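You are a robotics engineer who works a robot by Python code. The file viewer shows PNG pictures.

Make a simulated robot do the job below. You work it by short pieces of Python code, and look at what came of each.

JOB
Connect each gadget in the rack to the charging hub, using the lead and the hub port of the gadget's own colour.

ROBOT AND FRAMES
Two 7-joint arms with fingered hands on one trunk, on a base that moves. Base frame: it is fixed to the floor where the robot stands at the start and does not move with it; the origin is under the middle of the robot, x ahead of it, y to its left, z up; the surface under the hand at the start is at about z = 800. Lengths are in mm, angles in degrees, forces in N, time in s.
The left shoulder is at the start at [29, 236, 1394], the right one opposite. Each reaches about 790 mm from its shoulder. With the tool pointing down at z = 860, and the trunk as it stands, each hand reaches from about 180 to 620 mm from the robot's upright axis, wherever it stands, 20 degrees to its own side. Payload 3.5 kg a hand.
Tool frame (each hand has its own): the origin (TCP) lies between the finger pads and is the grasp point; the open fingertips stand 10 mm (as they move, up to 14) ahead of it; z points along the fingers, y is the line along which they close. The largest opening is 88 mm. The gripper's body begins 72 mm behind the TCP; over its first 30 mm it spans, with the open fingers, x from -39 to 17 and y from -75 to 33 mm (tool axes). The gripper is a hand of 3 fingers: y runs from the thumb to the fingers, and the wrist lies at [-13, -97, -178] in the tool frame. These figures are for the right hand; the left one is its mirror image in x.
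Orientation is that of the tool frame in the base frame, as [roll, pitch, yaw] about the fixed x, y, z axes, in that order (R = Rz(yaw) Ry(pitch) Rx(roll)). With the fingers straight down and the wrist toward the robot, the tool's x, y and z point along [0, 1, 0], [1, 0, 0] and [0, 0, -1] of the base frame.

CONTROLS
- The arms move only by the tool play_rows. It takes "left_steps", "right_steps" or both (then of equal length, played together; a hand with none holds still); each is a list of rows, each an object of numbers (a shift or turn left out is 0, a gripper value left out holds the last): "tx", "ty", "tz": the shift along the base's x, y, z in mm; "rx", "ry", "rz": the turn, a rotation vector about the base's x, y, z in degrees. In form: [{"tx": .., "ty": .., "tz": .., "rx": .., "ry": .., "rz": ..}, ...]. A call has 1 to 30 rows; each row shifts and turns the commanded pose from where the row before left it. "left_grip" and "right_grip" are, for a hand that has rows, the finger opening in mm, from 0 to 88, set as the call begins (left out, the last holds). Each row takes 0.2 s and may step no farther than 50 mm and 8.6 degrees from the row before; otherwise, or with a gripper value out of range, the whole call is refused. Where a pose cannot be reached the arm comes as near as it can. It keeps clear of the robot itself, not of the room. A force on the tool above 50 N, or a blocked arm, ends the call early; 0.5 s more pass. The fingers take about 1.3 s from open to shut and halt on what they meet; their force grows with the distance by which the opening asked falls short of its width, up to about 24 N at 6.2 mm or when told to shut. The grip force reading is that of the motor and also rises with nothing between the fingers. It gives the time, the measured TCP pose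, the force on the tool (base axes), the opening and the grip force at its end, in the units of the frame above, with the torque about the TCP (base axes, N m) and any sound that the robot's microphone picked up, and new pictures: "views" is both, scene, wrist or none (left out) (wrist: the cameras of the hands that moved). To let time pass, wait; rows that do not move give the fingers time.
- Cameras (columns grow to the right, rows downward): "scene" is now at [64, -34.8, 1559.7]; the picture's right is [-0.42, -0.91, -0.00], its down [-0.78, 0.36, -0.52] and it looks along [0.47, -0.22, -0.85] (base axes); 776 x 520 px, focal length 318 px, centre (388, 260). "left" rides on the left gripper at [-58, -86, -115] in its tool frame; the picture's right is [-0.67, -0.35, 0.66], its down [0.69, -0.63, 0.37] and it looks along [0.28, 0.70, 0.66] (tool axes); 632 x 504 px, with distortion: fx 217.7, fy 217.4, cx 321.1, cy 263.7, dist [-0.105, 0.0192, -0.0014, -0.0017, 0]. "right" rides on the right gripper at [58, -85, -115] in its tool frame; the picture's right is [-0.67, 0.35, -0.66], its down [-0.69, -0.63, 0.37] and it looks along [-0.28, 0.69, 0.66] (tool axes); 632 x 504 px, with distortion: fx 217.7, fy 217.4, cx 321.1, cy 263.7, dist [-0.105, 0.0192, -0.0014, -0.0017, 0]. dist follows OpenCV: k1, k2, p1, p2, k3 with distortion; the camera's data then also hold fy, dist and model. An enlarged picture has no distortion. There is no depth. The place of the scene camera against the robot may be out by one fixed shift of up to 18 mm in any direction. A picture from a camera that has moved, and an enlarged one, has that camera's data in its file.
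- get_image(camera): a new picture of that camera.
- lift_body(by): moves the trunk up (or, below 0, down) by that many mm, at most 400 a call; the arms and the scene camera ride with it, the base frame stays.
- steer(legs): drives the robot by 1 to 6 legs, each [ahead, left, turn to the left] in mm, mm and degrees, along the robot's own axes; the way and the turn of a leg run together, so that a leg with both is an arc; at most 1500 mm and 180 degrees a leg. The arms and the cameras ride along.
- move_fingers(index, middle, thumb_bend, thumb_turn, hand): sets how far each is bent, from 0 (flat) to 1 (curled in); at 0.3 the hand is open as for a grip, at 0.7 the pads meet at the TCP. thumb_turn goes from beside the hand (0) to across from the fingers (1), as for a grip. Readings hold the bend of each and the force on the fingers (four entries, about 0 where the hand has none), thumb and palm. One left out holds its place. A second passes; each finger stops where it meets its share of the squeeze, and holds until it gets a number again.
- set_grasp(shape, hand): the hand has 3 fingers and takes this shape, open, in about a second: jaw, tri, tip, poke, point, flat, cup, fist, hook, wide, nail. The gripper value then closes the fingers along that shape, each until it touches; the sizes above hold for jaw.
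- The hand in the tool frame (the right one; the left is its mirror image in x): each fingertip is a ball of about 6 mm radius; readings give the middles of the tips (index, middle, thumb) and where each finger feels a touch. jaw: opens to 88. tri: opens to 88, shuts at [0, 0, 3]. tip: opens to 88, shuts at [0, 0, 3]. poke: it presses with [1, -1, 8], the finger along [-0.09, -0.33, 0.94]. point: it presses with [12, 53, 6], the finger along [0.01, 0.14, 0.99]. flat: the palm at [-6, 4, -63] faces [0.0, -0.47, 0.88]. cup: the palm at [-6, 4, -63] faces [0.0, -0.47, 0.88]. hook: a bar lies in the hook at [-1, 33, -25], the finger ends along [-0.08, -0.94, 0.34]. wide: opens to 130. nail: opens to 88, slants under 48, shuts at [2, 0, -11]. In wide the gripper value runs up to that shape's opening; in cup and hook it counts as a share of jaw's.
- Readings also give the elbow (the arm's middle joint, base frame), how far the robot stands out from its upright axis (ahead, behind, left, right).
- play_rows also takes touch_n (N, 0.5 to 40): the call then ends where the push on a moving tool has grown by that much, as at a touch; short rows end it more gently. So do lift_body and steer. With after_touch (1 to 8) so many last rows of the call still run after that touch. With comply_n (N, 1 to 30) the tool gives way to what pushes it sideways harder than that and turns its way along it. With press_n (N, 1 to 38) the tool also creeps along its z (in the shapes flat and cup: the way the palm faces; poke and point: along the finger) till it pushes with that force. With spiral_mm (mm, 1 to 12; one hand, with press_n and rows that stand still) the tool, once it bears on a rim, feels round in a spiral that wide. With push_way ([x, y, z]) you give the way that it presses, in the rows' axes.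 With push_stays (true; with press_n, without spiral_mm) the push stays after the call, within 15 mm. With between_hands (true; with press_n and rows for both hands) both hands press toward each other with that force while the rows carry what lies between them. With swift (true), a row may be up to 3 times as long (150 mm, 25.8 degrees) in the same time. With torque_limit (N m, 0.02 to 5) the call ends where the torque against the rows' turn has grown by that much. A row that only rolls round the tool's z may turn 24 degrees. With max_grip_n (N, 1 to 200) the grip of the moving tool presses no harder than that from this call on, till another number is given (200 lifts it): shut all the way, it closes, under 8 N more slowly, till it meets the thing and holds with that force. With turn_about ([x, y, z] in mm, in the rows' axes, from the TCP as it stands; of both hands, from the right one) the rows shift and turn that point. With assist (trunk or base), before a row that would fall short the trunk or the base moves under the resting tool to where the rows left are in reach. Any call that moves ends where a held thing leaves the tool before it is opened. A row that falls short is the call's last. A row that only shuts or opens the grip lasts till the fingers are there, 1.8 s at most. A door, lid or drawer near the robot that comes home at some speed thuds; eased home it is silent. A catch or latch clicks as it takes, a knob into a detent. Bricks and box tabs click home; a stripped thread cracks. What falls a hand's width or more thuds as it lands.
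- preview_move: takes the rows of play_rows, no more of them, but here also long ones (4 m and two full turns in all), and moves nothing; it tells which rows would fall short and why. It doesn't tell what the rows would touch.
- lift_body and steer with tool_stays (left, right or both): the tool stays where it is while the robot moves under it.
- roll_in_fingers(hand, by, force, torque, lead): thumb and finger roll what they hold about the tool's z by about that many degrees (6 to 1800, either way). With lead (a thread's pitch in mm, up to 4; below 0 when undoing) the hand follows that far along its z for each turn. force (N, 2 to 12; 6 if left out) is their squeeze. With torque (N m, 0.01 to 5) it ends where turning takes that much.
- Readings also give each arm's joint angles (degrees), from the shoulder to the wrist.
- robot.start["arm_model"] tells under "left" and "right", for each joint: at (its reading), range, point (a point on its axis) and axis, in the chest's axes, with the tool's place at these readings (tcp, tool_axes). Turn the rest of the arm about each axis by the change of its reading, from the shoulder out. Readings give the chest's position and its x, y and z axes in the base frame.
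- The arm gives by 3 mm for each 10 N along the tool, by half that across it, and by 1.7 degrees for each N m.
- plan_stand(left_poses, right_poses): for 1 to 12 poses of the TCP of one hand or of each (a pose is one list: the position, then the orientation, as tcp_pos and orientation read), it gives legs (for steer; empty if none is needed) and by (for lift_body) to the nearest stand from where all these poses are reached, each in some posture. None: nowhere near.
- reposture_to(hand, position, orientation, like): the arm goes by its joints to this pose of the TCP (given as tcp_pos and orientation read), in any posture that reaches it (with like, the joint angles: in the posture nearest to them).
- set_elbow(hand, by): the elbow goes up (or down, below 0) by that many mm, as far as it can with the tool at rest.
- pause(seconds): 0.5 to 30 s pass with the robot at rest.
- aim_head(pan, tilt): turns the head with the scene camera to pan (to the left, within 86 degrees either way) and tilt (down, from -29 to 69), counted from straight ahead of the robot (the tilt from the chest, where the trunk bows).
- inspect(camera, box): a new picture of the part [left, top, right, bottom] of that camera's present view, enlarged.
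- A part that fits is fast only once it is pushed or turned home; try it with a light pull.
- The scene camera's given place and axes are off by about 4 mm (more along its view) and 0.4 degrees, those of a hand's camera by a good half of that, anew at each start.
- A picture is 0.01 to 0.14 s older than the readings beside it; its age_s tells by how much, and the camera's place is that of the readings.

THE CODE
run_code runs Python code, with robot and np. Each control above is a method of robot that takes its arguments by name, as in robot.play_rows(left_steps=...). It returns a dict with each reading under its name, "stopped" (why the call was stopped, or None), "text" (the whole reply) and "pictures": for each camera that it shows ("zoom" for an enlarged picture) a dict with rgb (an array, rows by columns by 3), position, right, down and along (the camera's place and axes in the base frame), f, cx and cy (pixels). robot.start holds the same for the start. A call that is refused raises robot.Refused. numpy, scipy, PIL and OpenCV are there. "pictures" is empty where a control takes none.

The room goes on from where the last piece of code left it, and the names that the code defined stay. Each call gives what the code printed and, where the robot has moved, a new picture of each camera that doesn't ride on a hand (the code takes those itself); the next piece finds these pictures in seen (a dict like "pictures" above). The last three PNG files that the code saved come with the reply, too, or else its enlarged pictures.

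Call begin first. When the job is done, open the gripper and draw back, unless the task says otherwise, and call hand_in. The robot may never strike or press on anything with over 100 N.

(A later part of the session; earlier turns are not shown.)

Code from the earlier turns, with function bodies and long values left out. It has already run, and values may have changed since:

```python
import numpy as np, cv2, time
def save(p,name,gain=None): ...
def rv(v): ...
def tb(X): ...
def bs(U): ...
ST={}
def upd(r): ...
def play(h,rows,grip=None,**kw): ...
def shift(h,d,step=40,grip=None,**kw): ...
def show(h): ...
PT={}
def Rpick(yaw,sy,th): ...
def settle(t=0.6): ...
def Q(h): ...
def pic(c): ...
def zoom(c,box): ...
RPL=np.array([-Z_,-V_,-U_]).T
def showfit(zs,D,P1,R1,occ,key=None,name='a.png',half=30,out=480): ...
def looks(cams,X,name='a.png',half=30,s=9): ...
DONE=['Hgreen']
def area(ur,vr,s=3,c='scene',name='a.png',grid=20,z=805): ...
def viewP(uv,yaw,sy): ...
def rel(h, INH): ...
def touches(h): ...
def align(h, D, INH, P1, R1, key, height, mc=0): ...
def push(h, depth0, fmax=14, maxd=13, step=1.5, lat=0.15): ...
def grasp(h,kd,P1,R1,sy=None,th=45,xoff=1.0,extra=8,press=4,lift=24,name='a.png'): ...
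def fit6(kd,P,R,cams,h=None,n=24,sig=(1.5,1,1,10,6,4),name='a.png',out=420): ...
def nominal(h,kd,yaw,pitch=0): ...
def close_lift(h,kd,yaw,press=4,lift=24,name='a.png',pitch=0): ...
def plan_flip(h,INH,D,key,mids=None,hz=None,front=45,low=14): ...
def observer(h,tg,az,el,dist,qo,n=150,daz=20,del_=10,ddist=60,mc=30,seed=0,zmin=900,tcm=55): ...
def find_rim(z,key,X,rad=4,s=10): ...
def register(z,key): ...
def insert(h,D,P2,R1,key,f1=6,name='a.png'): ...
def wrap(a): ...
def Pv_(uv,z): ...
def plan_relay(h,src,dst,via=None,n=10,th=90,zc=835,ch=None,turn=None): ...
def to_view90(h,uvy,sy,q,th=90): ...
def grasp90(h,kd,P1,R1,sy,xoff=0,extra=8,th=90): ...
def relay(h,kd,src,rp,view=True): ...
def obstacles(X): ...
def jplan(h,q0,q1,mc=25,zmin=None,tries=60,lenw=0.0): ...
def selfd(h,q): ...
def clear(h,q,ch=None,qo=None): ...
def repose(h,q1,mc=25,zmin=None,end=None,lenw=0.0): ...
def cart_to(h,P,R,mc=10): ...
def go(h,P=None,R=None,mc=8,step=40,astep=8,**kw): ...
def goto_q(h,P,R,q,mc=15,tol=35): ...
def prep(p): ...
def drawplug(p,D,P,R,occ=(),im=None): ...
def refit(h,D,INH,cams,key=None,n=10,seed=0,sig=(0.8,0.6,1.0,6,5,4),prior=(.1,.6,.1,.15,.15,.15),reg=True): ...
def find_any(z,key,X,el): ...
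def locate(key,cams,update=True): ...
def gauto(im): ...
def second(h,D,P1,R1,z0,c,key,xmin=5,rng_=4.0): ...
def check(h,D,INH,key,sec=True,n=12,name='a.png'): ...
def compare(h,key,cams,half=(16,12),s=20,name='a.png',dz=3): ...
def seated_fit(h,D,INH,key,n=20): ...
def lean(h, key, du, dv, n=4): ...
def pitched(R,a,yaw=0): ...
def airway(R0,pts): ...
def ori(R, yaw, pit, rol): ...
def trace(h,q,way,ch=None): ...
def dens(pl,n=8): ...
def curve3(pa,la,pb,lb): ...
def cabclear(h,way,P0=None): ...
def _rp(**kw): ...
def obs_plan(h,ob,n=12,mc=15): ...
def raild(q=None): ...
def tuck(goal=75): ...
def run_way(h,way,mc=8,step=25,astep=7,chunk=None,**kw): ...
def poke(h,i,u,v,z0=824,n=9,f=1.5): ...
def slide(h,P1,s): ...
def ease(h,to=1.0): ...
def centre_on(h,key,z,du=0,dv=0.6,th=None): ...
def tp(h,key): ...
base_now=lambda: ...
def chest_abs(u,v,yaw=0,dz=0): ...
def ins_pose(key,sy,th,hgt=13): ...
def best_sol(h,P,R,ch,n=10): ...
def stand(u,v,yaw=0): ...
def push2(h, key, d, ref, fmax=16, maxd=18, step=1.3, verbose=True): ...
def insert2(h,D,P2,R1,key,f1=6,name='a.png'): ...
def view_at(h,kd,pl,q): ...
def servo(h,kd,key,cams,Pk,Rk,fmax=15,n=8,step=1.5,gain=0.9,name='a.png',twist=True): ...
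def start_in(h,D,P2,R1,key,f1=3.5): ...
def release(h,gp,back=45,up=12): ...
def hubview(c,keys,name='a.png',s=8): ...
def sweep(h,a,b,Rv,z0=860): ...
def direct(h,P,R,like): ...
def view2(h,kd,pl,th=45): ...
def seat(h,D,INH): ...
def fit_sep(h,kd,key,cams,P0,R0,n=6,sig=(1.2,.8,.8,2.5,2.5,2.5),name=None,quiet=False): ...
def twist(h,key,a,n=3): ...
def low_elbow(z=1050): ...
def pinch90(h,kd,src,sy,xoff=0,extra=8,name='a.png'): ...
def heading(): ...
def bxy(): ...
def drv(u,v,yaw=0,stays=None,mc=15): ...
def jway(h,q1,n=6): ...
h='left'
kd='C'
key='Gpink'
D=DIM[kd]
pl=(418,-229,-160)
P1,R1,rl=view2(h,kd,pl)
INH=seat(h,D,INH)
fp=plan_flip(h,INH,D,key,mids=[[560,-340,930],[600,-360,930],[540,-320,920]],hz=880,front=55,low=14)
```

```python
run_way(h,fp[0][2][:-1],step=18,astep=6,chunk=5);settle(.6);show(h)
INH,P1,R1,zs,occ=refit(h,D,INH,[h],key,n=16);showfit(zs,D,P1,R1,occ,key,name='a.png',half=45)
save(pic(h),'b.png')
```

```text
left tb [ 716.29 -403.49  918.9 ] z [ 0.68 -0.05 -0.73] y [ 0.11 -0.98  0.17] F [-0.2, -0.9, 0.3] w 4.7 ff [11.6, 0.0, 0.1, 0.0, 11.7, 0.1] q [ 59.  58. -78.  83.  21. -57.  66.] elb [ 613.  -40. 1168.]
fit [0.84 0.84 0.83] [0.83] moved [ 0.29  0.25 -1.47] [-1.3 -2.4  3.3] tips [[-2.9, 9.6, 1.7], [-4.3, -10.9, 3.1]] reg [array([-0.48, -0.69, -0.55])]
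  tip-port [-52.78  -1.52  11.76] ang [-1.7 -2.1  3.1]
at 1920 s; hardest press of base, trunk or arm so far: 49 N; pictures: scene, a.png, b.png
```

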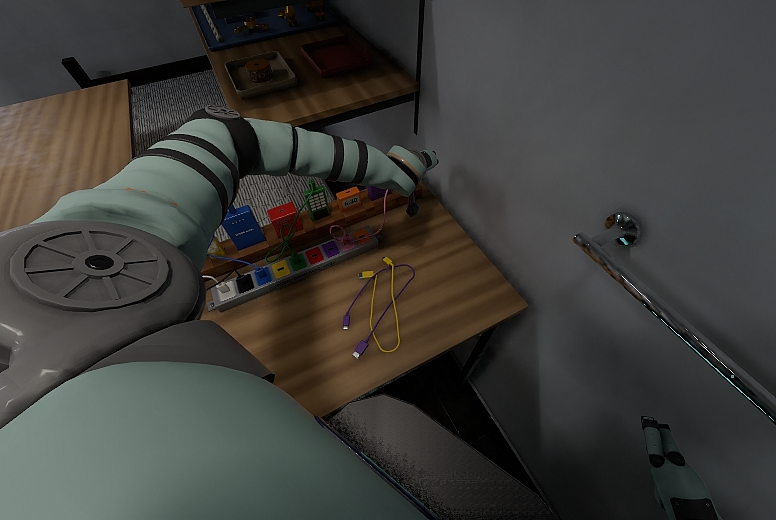

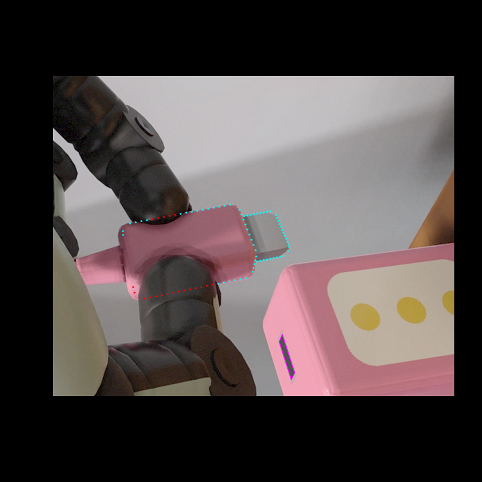

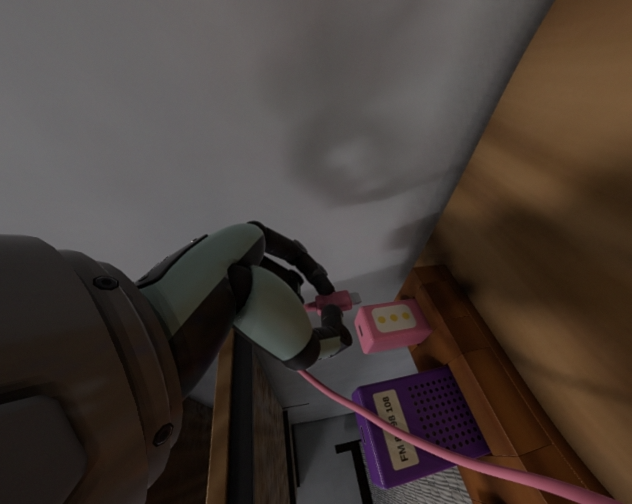

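```python
rays=locate(key,[h])
align(h,D,INH,P1,R1,key,14)
rays+=locate(key,[h])
INH,P1,R1,zs,occ=refit(h,D,INH,[h],key,n=20)
A=sum(np.eye(3)-np.outer(d,d) for o,d in rays);b=sum((np.eye(3)-np.outer(d,d))@o for o,d in rays);print('tri',tb(np.linalg.solve(A,b)-PT[key]))
INH,P1,R1,P2=check(h,D,INH,key,sec=False);show(h)
```

```text
left el 18 score 0.95 du 2.06 rest [ 0.    0.01 -0.02]
left el 24 score 0.92 du -0.43 rest [ 0.   -0.31  0.37]
fit [0.73 0.73 0.73] [0.73] moved [ 0.13 -0.53  1.42] [-4.9 -2.1  2. ] tips [[-2.6, 10.1, 1.3], [-3.9, -11.5, 1.7]] reg [array([ 0.15,  0.46, -0.25])]
  tip-port [-4.17  0.83 16.26] ang [-4.5 -2.4  2. ]
tri [-5.27  2.9   2.72]
fit [0.74 0.74 0.74] [0.74] moved [0.04 0.05 0.01] [-2.9 -0.3 -0.4] tips [[-2.7, 10.0, 1.8], [-3.8, -11.6, 1.1]] reg [array([ 0.15,  0.45, -0.25])]
  tip-port [-4.28  0.89 16.23] ang [-7.4 -2.7  1.6]
left tb [ 766.64 -402.69  922.9 ] z [ 0.71 -0.03 -0.71] y [ 0.07 -0.99  0.12] F [-0.8, -0.3, -1.2] w 4.7 ff [11.7, 0.0, 0.0, 0.0, 11.7, 0.0] q [ 62.  59. -83.  73.  22. -45.  57.] elb [ 614.  -44. 1185.]
at 1923 s; hardest press of base, trunk or arm so far: 49 N; pictures: scene, a.png
```

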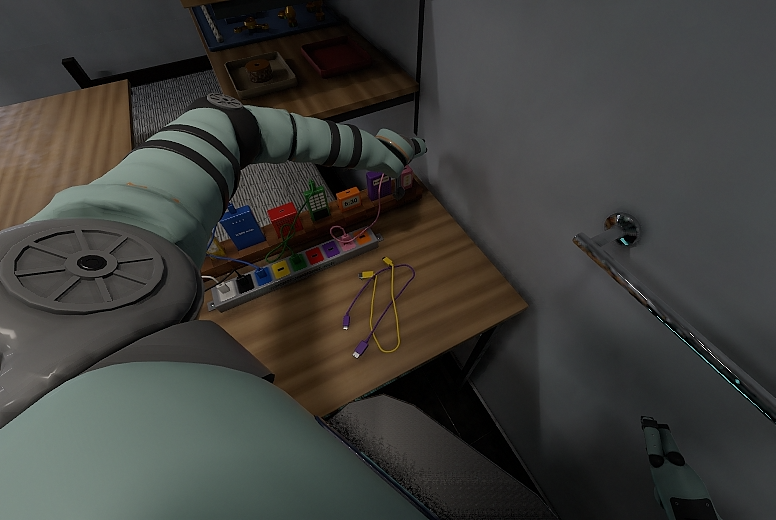

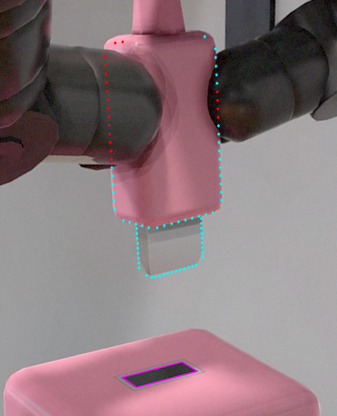

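```python
R1m=R1@rv([3,0,0])
align(h,D,INH,P1,R1m,key,6)
INH,P1,R1,P2=check(h,D,INH,key,sec=False,n=20,name='b.png');print(tp(h,key))
compare(h,key,[h],half=(14,16),s=26,dz=7)
```

```text
fit [0.91 0.91 0.9 ] [0.89] moved [-0.04 -0.02 -0.02] [2.5 0.8 0.8] tips [[-2.6, 10.1, 1.3], [-4.0, -11.5, 1.6]] reg [array([-0.08,  0.16, -0.44])]
  tip-port [ 0.5  -1.35  6.14] ang [-1.   1.1  0.9]
[[1.4, -12.0, 27.4], [0.7, 9.6, 28.4]]
left right is [-0.58 -0.82  0.  ] view [ 0.78 -0.55 -0.3 ]
at 1925 s; hardest press of base, trunk or arm so far: 49 N; pictures: scene, b.png, a.png
```

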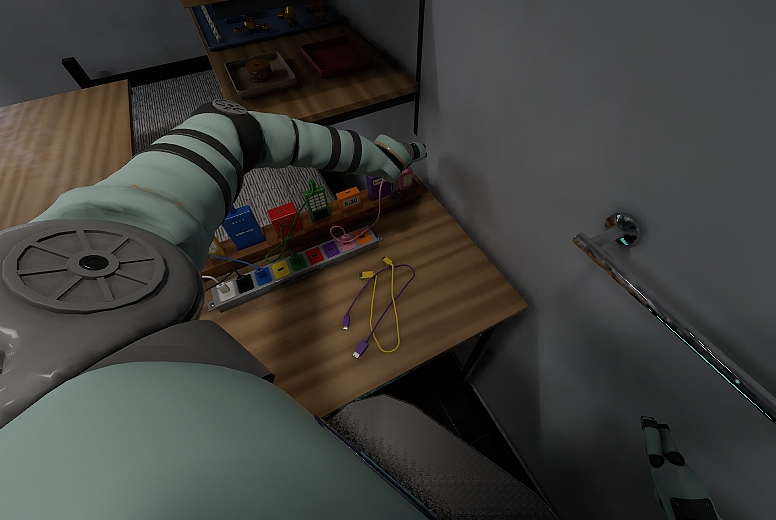

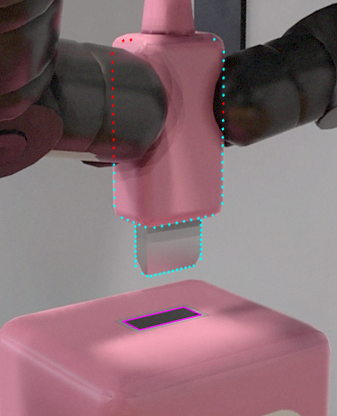

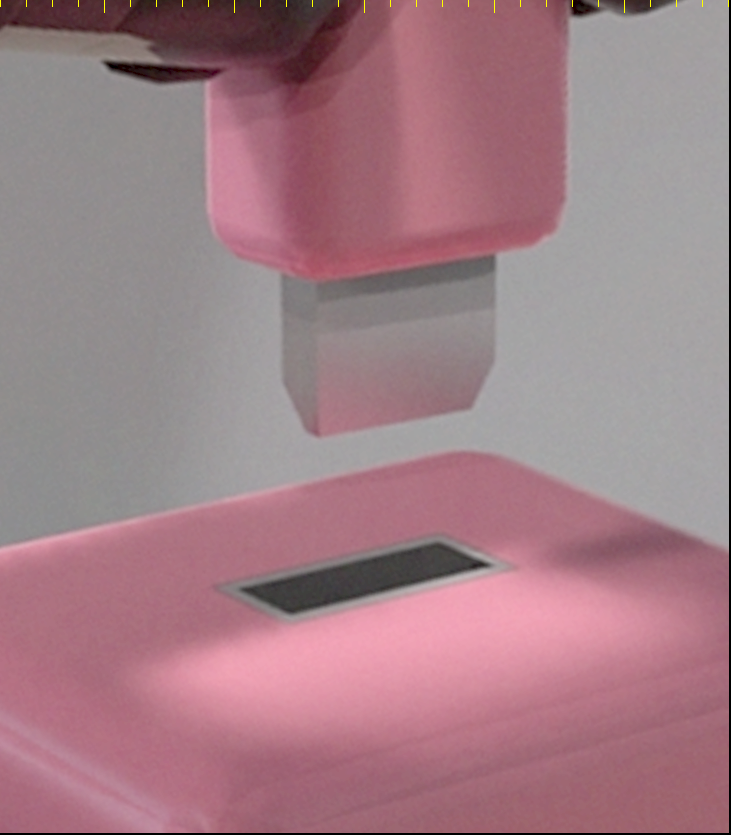

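```python
Pk=start_in(h,D,P1,R1,key,f1=1.5)
compare(h,key,[h],half=(14,16),s=26,dz=7);print(tp(h,key))
```

```text
ref [[-0.9, -10.8, 23.1], [-3.0, 9.6, 22.9]]
1.3:[0.3, -0.4, 0.0] 0.1:[0.2, 0.3, 0.2] -1.1:[-0.2, -0.4, 1.3] -2.3:[-0.5, 0.1, 2.4] [] w 4.7 22.6
left right is [-0.58 -0.81  0.  ] view [ 0.79 -0.57 -0.24]
[[-0.9, -8.6, 19.9], [-2.0, 12.0, 19.2]]
at 1930 s; hardest press of base, trunk or arm so far: 49 N; pictures: scene, a.png
```

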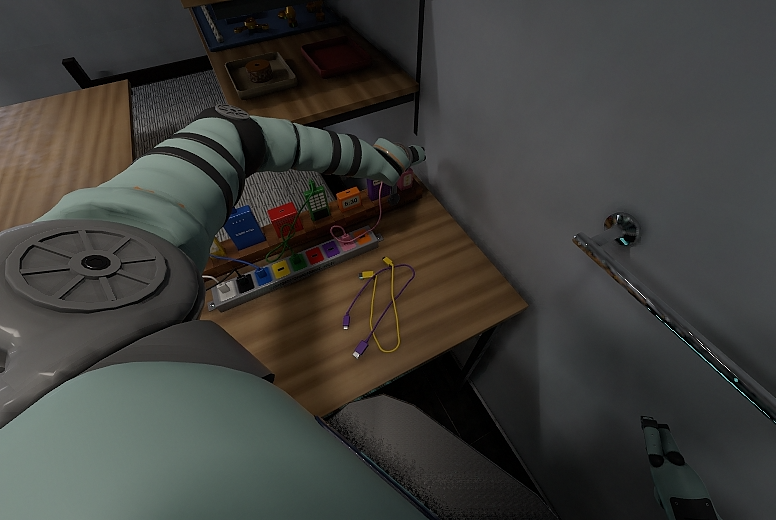

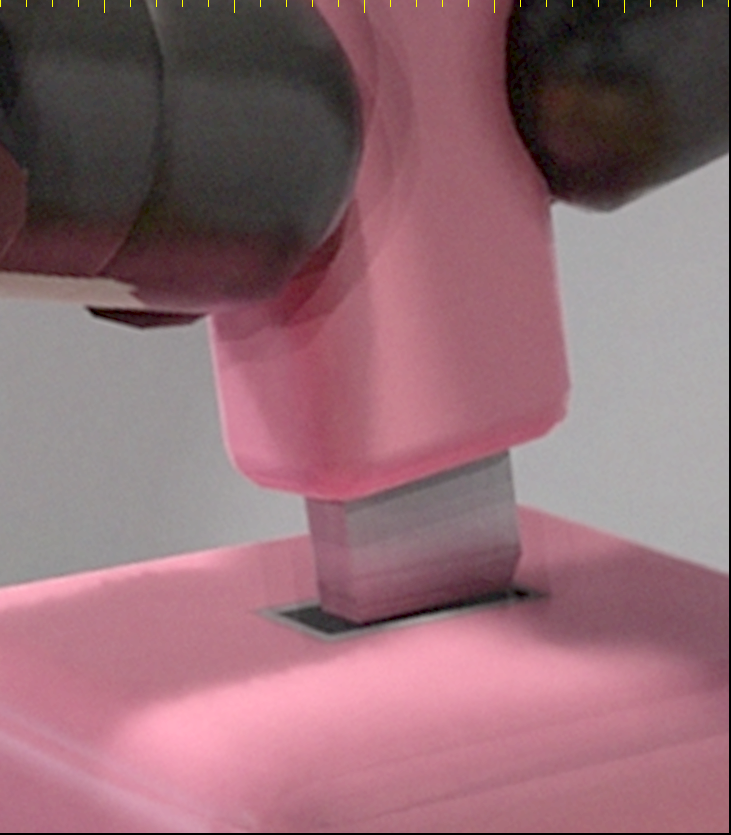

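```python
touches(h);print(ST['text'][:900]);settle(.5);show(h);print(tp(h,key))
looks([h],PT[key]+[0,0,10],'a.png',half=50,s=8);locate(key,[h])
```

```text
time_s: 1930.3
left_tcp_pos: [628.6, -600.1, 906.0]
left_orientation: [171.9, -47.5, -10.3]
left_ft_force: [-0.2, 1.1, 1.7]
left_mean force: [-0.44, 0.2, 2.37]
left_wrist_torque: [-0.01, 0.01, -0.03]
left_width: 4.7
left_grasp_force: 24.0
left_shape: nail
left_bend: [0.74, 1.0, 0.5, 1.0]
left_finger forces: [22.6, 0.0, 0.0, 0.0, 23.3, 0.0]
left_fingertips: [[-3.2, 8.1, -9.5], [6.7, -1.9, -50.1], [-3.1, -12.5, -11.2]]
left_touch: [[-0.7, 4.8, -6.4], -, [-1.7, -8.4, -7.9]]
left_joint angles: [60.2, 56.9, -83.0, 69.7, 15.3, -40.5, 56.1]
left_elbow: [575.2, -219.1, 1170.5]
right_tcp_pos: [-22.1, -402.0, 940.9]
right_orientation: [128.8, 27.4, 43.1]
right_ft_force: [0.1, -0.3, -0.5]
right_mean force: [-0.07, -0.15, -0.18]
right_wrist_torque: [0.03, 0.02, -0.04]
right_width: 21.6
right_grasp_force: 0.0
right_shape: nail
right_bend: [0.71, 0.93, 0.5, 1.0]
right_finger forces: [0.0, 0.0, 0.0, 0.
left tb [ 770.33 -402.15  906.  ] z [ 0.74 -0.07 -0.67] y [-0.  -1.   0.1] F [-0.3, 0.5, 2.5] w 4.8 ff [23.0, 0.1, 0.0, 0.0, 23.5, 0.0] q [ 60.  57. -83.  70.  15. -40.  56.] elb [ 613.  -51. 1170.]
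[[-0.9, -8.5, 19.9], [-2.1, 12.1, 19.2]]
left none 1.893082857131958
at 1931 s; hardest press of base, trunk or arm so far: 49 N; pictures: scene, a.png
```

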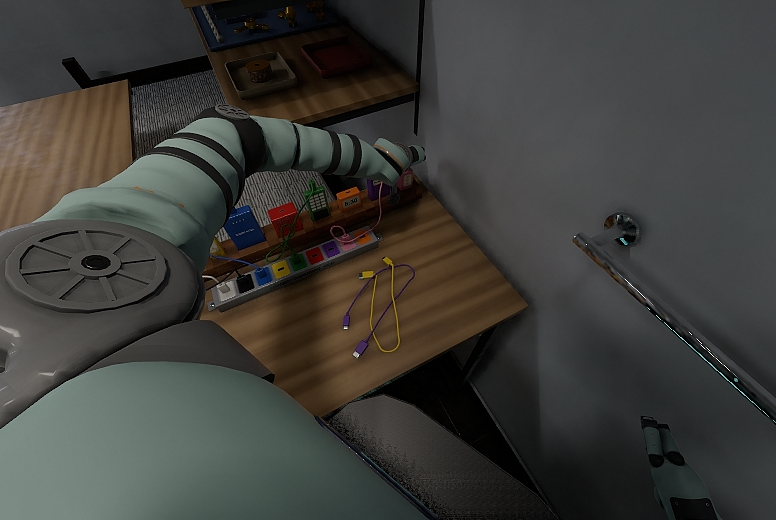

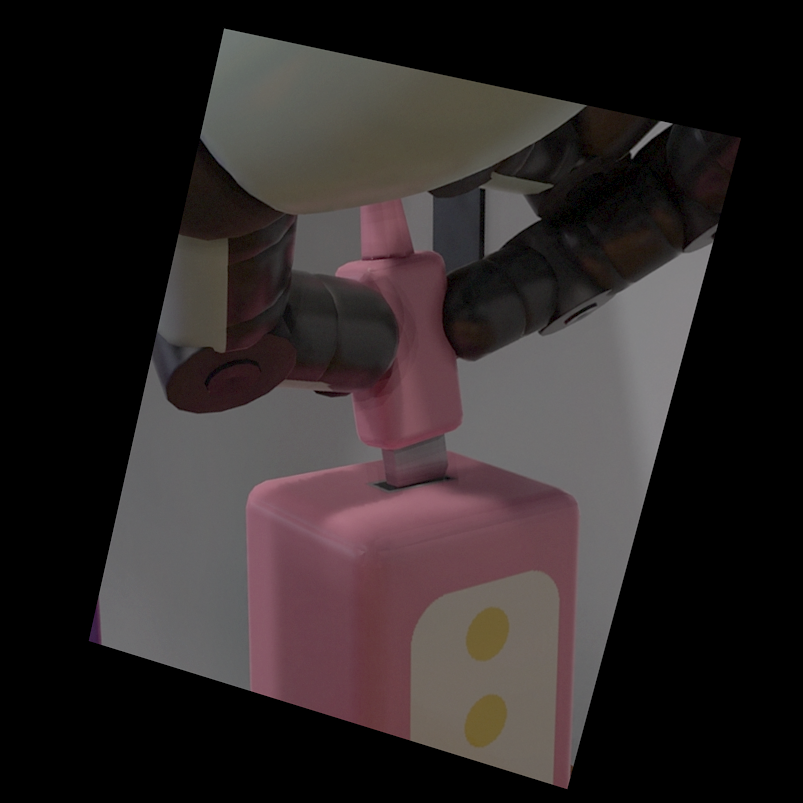

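```python
play(h,[dict(tz=1.2)]*5+[{}]*2);settle(.5);show(h);print(tp(h,key));locate(key,[h])
INH,P1,R1,P2=check(h,D,INH,key,sec=False,n=20,name='b.png')
compare(h,key,[h],half=(14,16),s=26,dz=7)
```

```text
left tb [ 770.72 -402.04  912.  ] z [ 0.74 -0.07 -0.67] y [-0.01 -1.    0.1 ] F [-0.5, 0.3, -0.8] w 4.3 ff [11.5, 0.0, 0.1, 0.0, 11.6, 0.1] q [ 61.  58. -83.  71.  16. -41.  56.] elb [ 610.  -45. 1174.]
[[-0.6, -7.8, 24.5], [-1.1, 11.5, 25.3]]
left el 19 score 0.80 du -1.45 rest [ 0.   -0.32  0.57]
fit [0.94 0.94 0.93] [0.93] moved [-0.16  0.03 -0.45] [-0.8  0.6  0.4] tips [[-1.7, 9.1, 2.6], [-3.0, -10.3, 2.6]] reg [array([ 0.61,  0.94, -0.19])]
  tip-port [1.64 1.62 4.76] ang [-1.7  1.7  1.2]
left right is [-0.59 -0.81  0.  ] view [ 0.78 -0.56 -0.28]
at 1933 s; hardest press of base, trunk or arm so far: 49 N; pictures: scene, b.png, a.png
```

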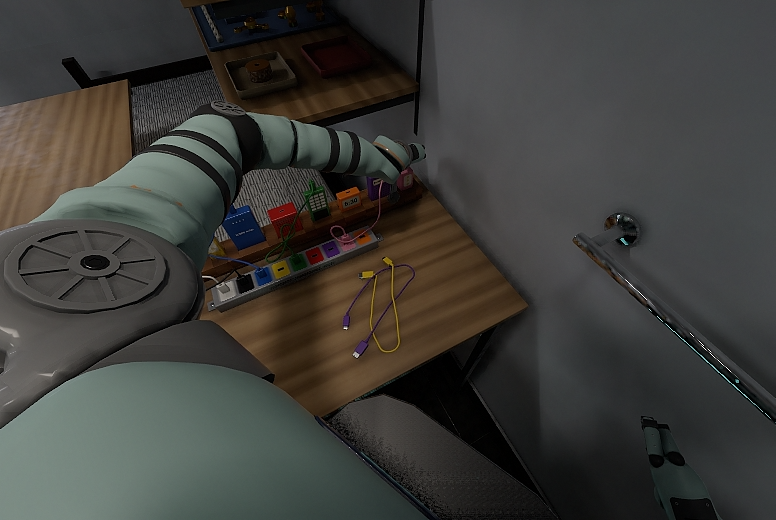

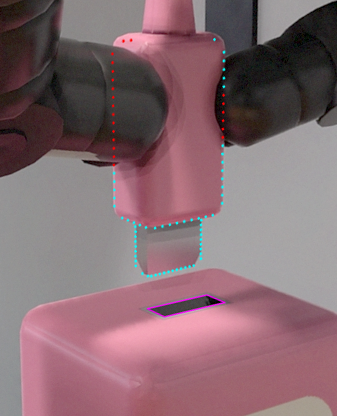

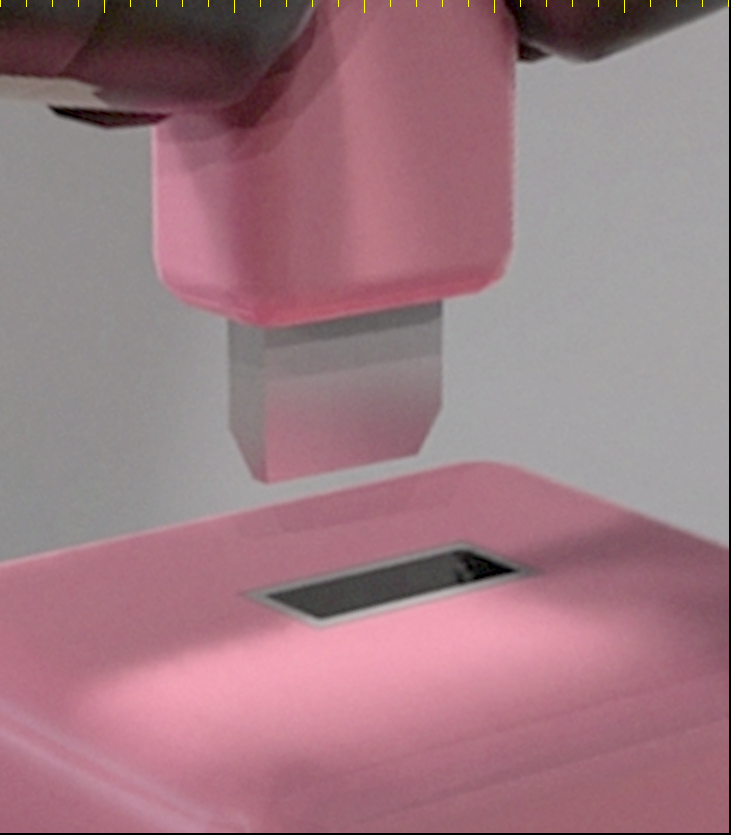

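```python
play(h,[{}]*2,max_grip_n=14)
shift(h,bs([-1.5,-1.5,-2.0]),step=1);play(h,[{}]*4);settle(.6)
INH,P1,R1,P2=check(h,D,INH,key,sec=False,n=12,name='b.png');print(tp(h,key))
compare(h,key,[h],half=(14,16),s=26,dz=7)
```

```text
fit [0.89 0.88 0.87] [0.88] moved [-0.18 -0.41  0.36] [-5.8 -9.5 -3.8] tips [[-3.1, 9.2, 2.9], [-1.8, -10.2, 1.5]] reg [array([-0.32,  0.09, -0.97])]
  tip-port [-3.69  1.25  2.37] ang [-7.7 -7.9 -2.2]
[[-2.6, -10.5, 22.5], [-4.0, 8.9, 22.2]]
left right is [-0.58 -0.82  0.  ] view [ 0.79 -0.56 -0.27]
at 1936 s; hardest press of base, trunk or arm so far: 49 N; pictures: scene, b.png, a.png
```

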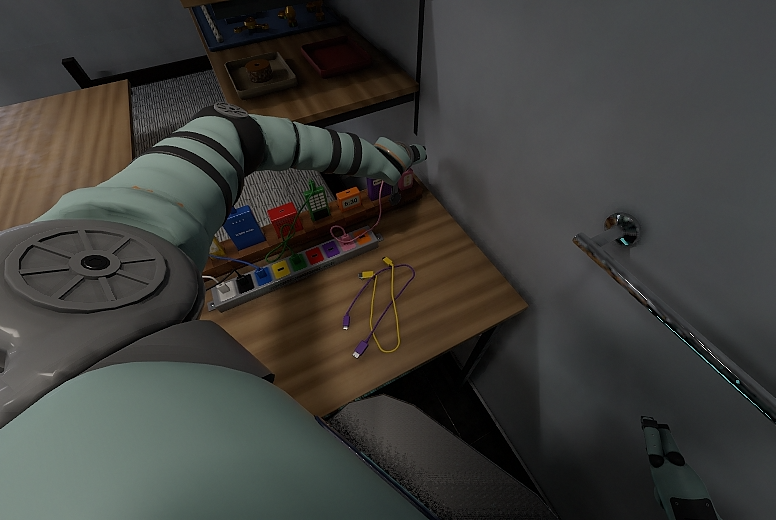

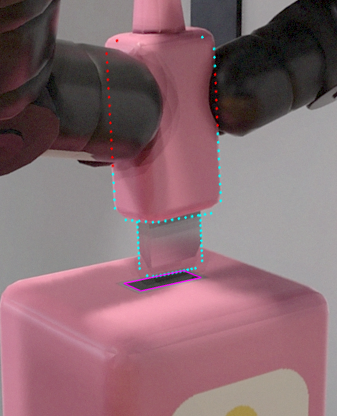

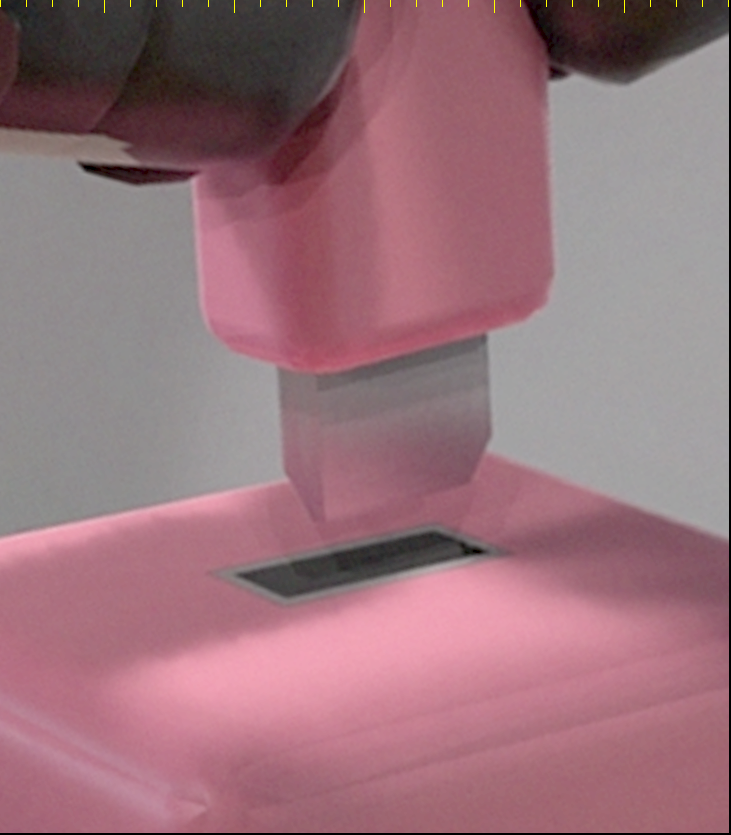

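```python
lean(h,key,0,-3);shift(h,bs([0,1.2,0]),step=1);play(h,[{}]*3)
compare(h,key,[h],half=(11,14),s=24,dz=7,name='b.png')
d,sn=push(h,2.5,fmax=2.0,step=1.0,maxd=4,lat=0.15)
compare(h,key,[h],half=(11,14),s=24,dz=7);print(tp(h,key))
cv2.imwrite('a.png',np.hstack([cv2.imread('b.png'),cv2.imread('a.png')]));import os;os.remove('b.png')
```

```text
lean [-0.33  0.12 -0.29] []
left right is [-0.57 -0.82  0.  ] view [ 0.78 -0.54 -0.3 ]
1.5:[0.1, 0.2, -0.7] 0.5:[-0.0, 0.3, 0.3] -0.5:[0.1, -0.5, 1.1] -1.5:[-0.7, -0.8, 1.7] -2.5:[-0.2, -0.1, 2.1] [] w 5.0 12.3
left right is [-0.57 -0.82  0.  ] view [ 0.79 -0.55 -0.26]
[[-1.9, -9.2, 17.3], [-0.7, 10.2, 20.1]]
at 1944 s; hardest press of base, trunk or arm so far: 49 N; pictures: scene, a.png
```

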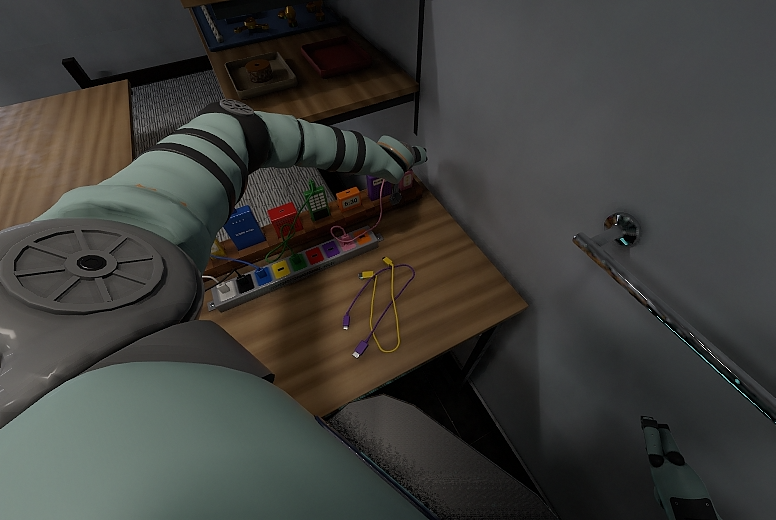

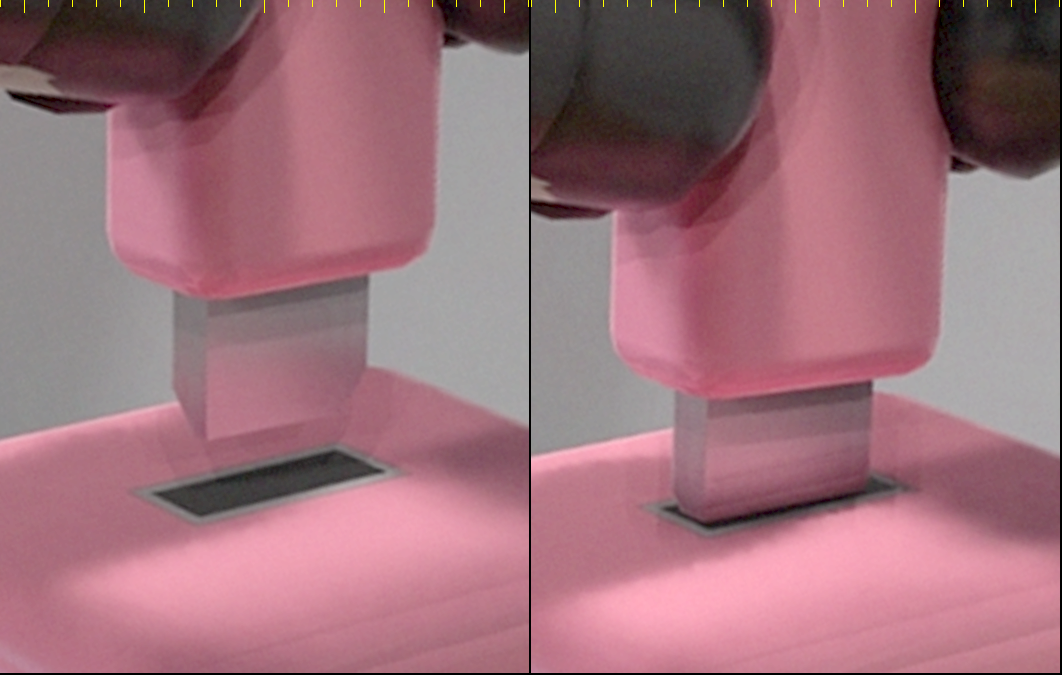

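```python
Pk=PT[key]+[0,0,D['L']/2+D['l']-1.5]
Pk,Rk,sn=servo(h,kd,key,[h],Pk,RPL,fmax=7,n=3,twist=False,name='b.png');print(sn)
compare(h,key,[h],half=(14,18),s=20,dz=11)
```

```text
in port: scores [0.94] seen [2.5] lean u 0.3 v -3.3 twist -1.7 depth -1.6
    F [-0.6  0.6  4.5] tips [[-4.0, -9.1, 18.0], [-4.4, 12.8, 18.9]] []
in port: scores [0.97] seen [1.9] lean u -2.0 v -1.0 twist 0.5 depth -1.7
    F [-0.5 -0.1  6. ] tips [[-4.0, -9.3, 16.5], [-4.3, 11.6, 17.8]] []
in port: scores [0.98] seen [3.4] lean u -3.2 v -2.0 twist -1.2 depth -3.0
    F [-0.2  0.5  6.5] tips [[-4.2, -8.5, 16.5], [-4.5, 12.5, 17.2]] []
in port: scores [0.97] seen [1.1] lean u -0.9 v -0.7 twist -0.9 depth -3.8
False
left right is [-0.59 -0.8   0.  ] view [ 0.79 -0.58 -0.22]
at 1947 s; hardest press of base, trunk or arm so far: 49 N; pictures: scene, b.png, a.png
```

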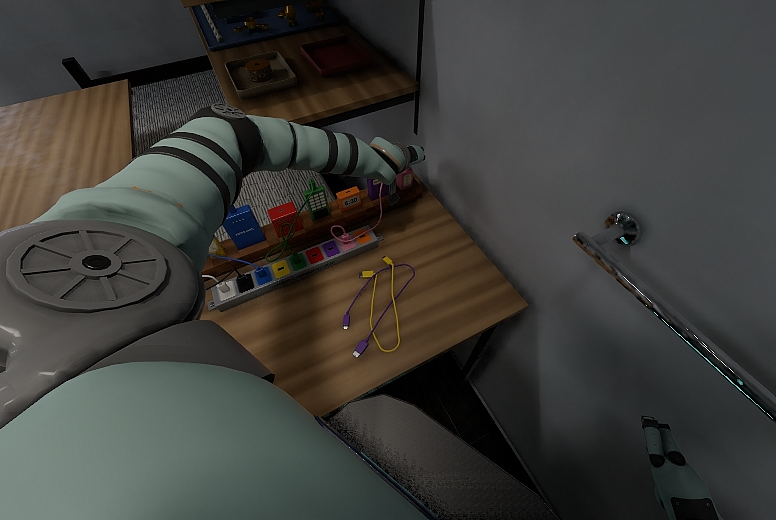

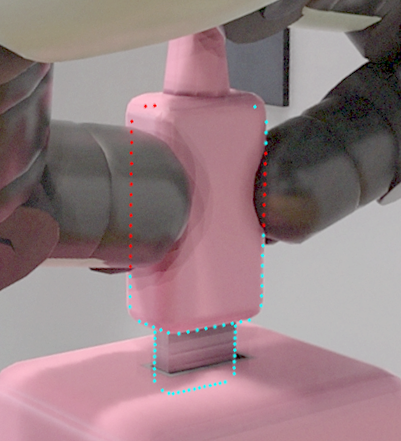

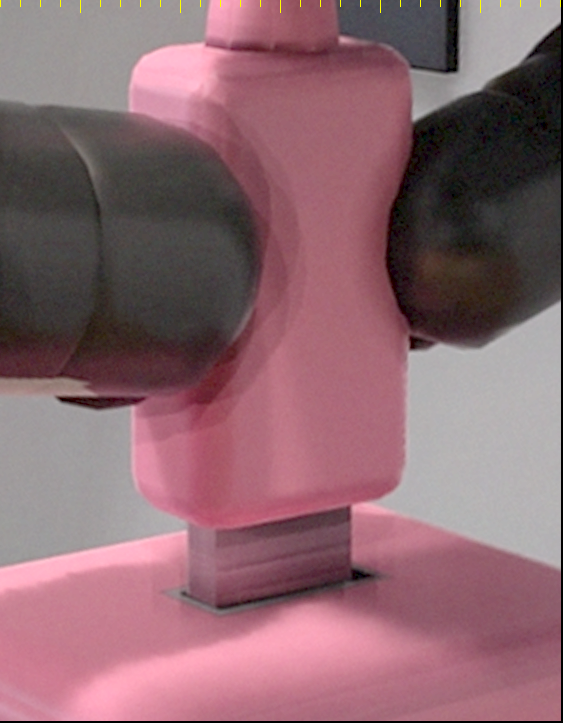

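```python
Pk,Rk,sn=servo(h,kd,key,[h],Pk,Rk,fmax=11,n=4,twist=False,name='b.png');print(sn)
compare(h,key,[h],half=(14,18),s=20,dz=11)
```

```text
in port: scores [0.98] seen [1.0] lean u -1.3 v -0.2 twist 0.2 depth -3.7
    F [-0.3  0.1  7.6] tips [[-1.5, -8.9, 16.4], [-1.8, 12.1, 16.8]] []
in port: scores [0.97] seen [-1.5] lean u 1.4 v 0.8 twist -0.5 depth -3.2
    F [-0.5  0.3  8.8] tips [[-3.1, -8.5, 14.9], [-4.1, 12.4, 14.5]] []
in port: scores [0.94] seen [-1.3] lean u -0.6 v 2.1 twist -0.5 depth -3.3
    F [-1.   0.2  9.9] tips [[-2.7, -9.5, 15.5], [-3.7, 11.3, 15.8]] []
in port: scores [0.9] seen [2.2] lean u -3.9 v 0.1 twist -1.6 depth -4.4
    F [-1.6  0.   6.9] tips [[-1.0, -9.1, 11.8], [-2.2, 11.5, 11.9]] ['heard: snap']
in port: scores [0.96] seen [-1.7] lean u 0.0 v 2.1 twist -1.1 depth -6.0
True
left right is [-0.6 -0.8  0. ] view [ 0.77 -0.57 -0.27]
at 1952 s; hardest press of base, trunk or arm so far: 49 N; pictures: scene, b.png, a.png
```

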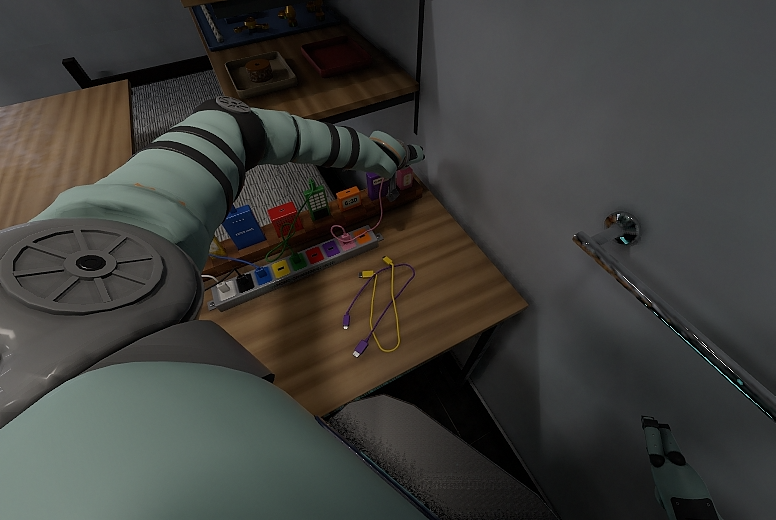

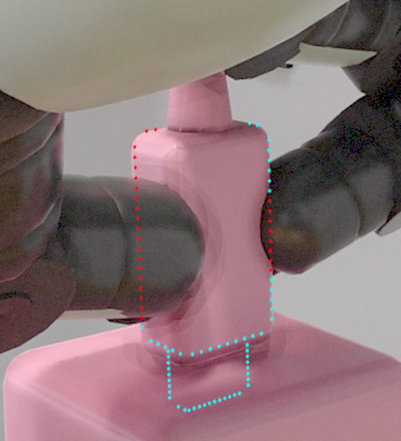

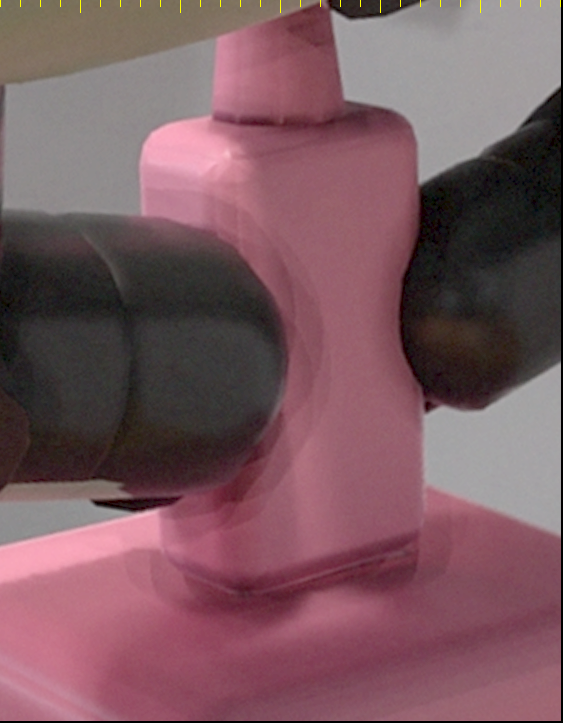

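```python
release(h,18,50,10);DONE.append(key);play(h,[{}],max_grip_n=200);show(h)
hubview(h,[key],s=12);save(pic(h),'b.png')
```

```text
home 9.3 []
eased 4.89
open F [-0.39  0.12  1.12] [0.1, 0.3, 0.0, 0.1, 0.0, 0.1]
[]
left tb [ 737.4  -398.75  944.3 ] z [ 0.64 -0.07 -0.76] y [ 0.01 -1.    0.1 ] F [-0.1, -0.2, -0.1] w 19.4 ff [0.0, 0.0, 0.1, 0.1, 0.1, 0.0] q [ 66.  64. -85.  82.  30. -44.  53.] elb [ 624.  -33. 1211.]
at 1962 s; hardest press of base, trunk or arm so far: 49 N; pictures: scene, a.png, b.png
```

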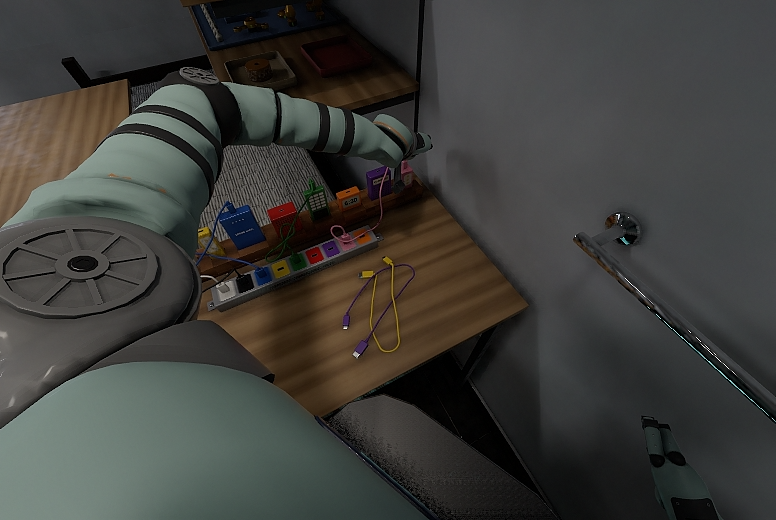

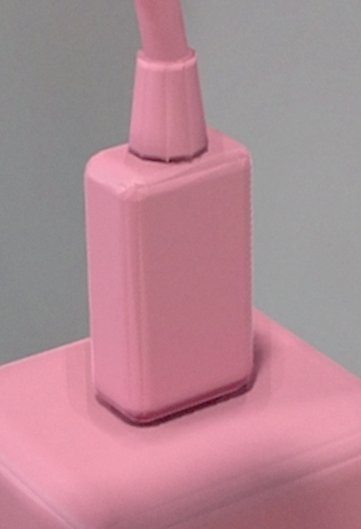

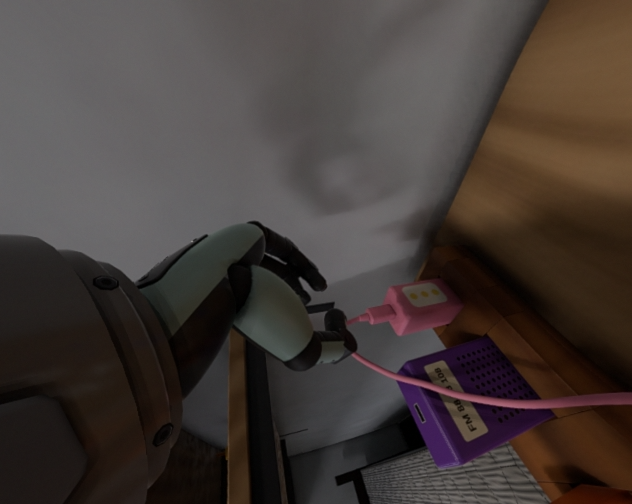

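```python
r=shift(h,bs([-35,0,35]),step=8,touch_n=2);settle(.6);p1=pic(h);save(p1,'b.png')
r=shift(h,bs([-60,20,45]),step=12,touch_n=2);settle(.6);p2=pic(h);save(p2,'a.png');show(h)
```

```text
left tb [ 643.23 -378.99 1027.1 ] z [ 0.64 -0.07 -0.76] y [ 0.01 -1.    0.1 ] F [-0.2, 0.3, 0.4] w 19.4 ff [0.0, 0.0, 0.0, 0.0, 0.1, 0.1] q [ 73.  71. -83. 109.  44. -70.  62.] elb [ 629.  -16. 1256.]
at 1969 s; hardest press of base, trunk or arm so far: 49 N; pictures: scene, b.png, a.png
```

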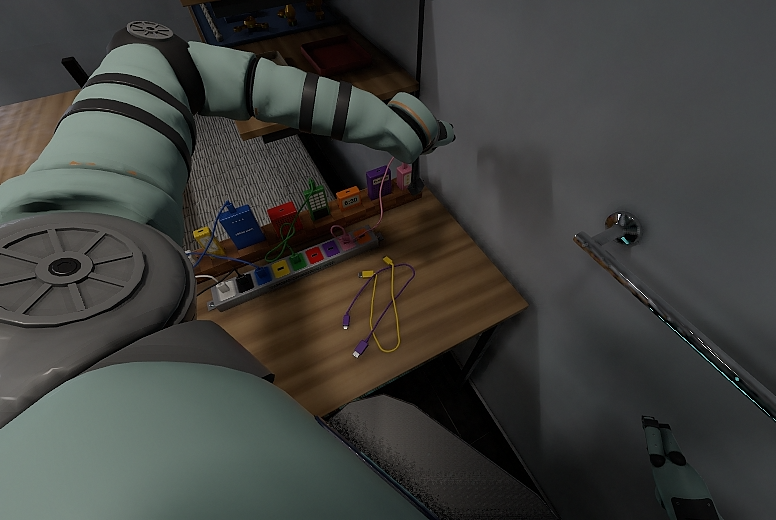

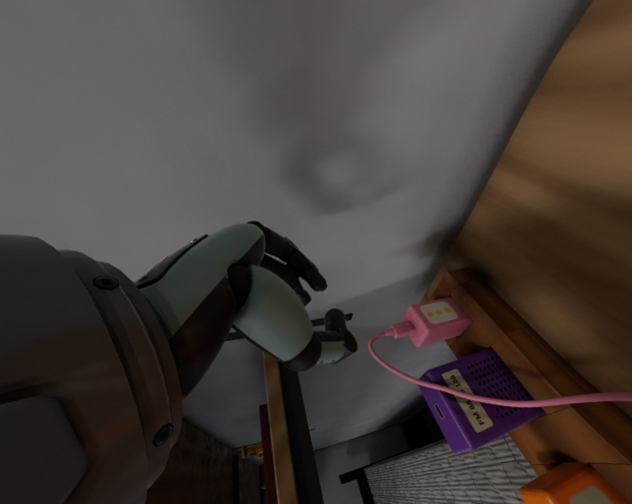

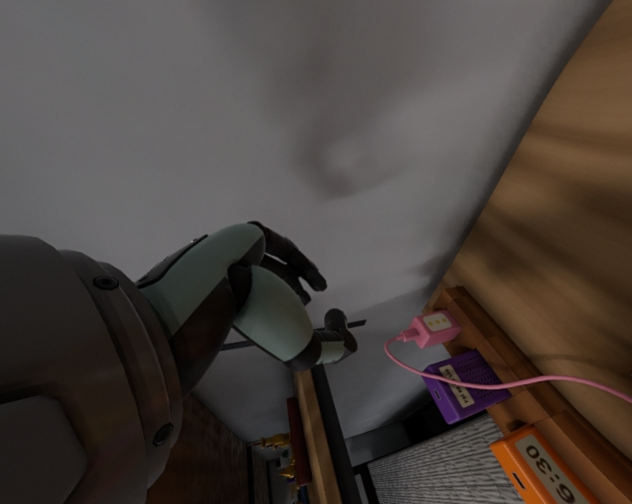

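```python
save(zoom('scene',[290,140,450,270]),'b.png',gain=1.5)
area((360,620),(-320,-60),3.6,'scene','a.png')
```

```text
at 1969 s; hardest press of base, trunk or arm so far: 49 N; pictures: b.png, a.png
```

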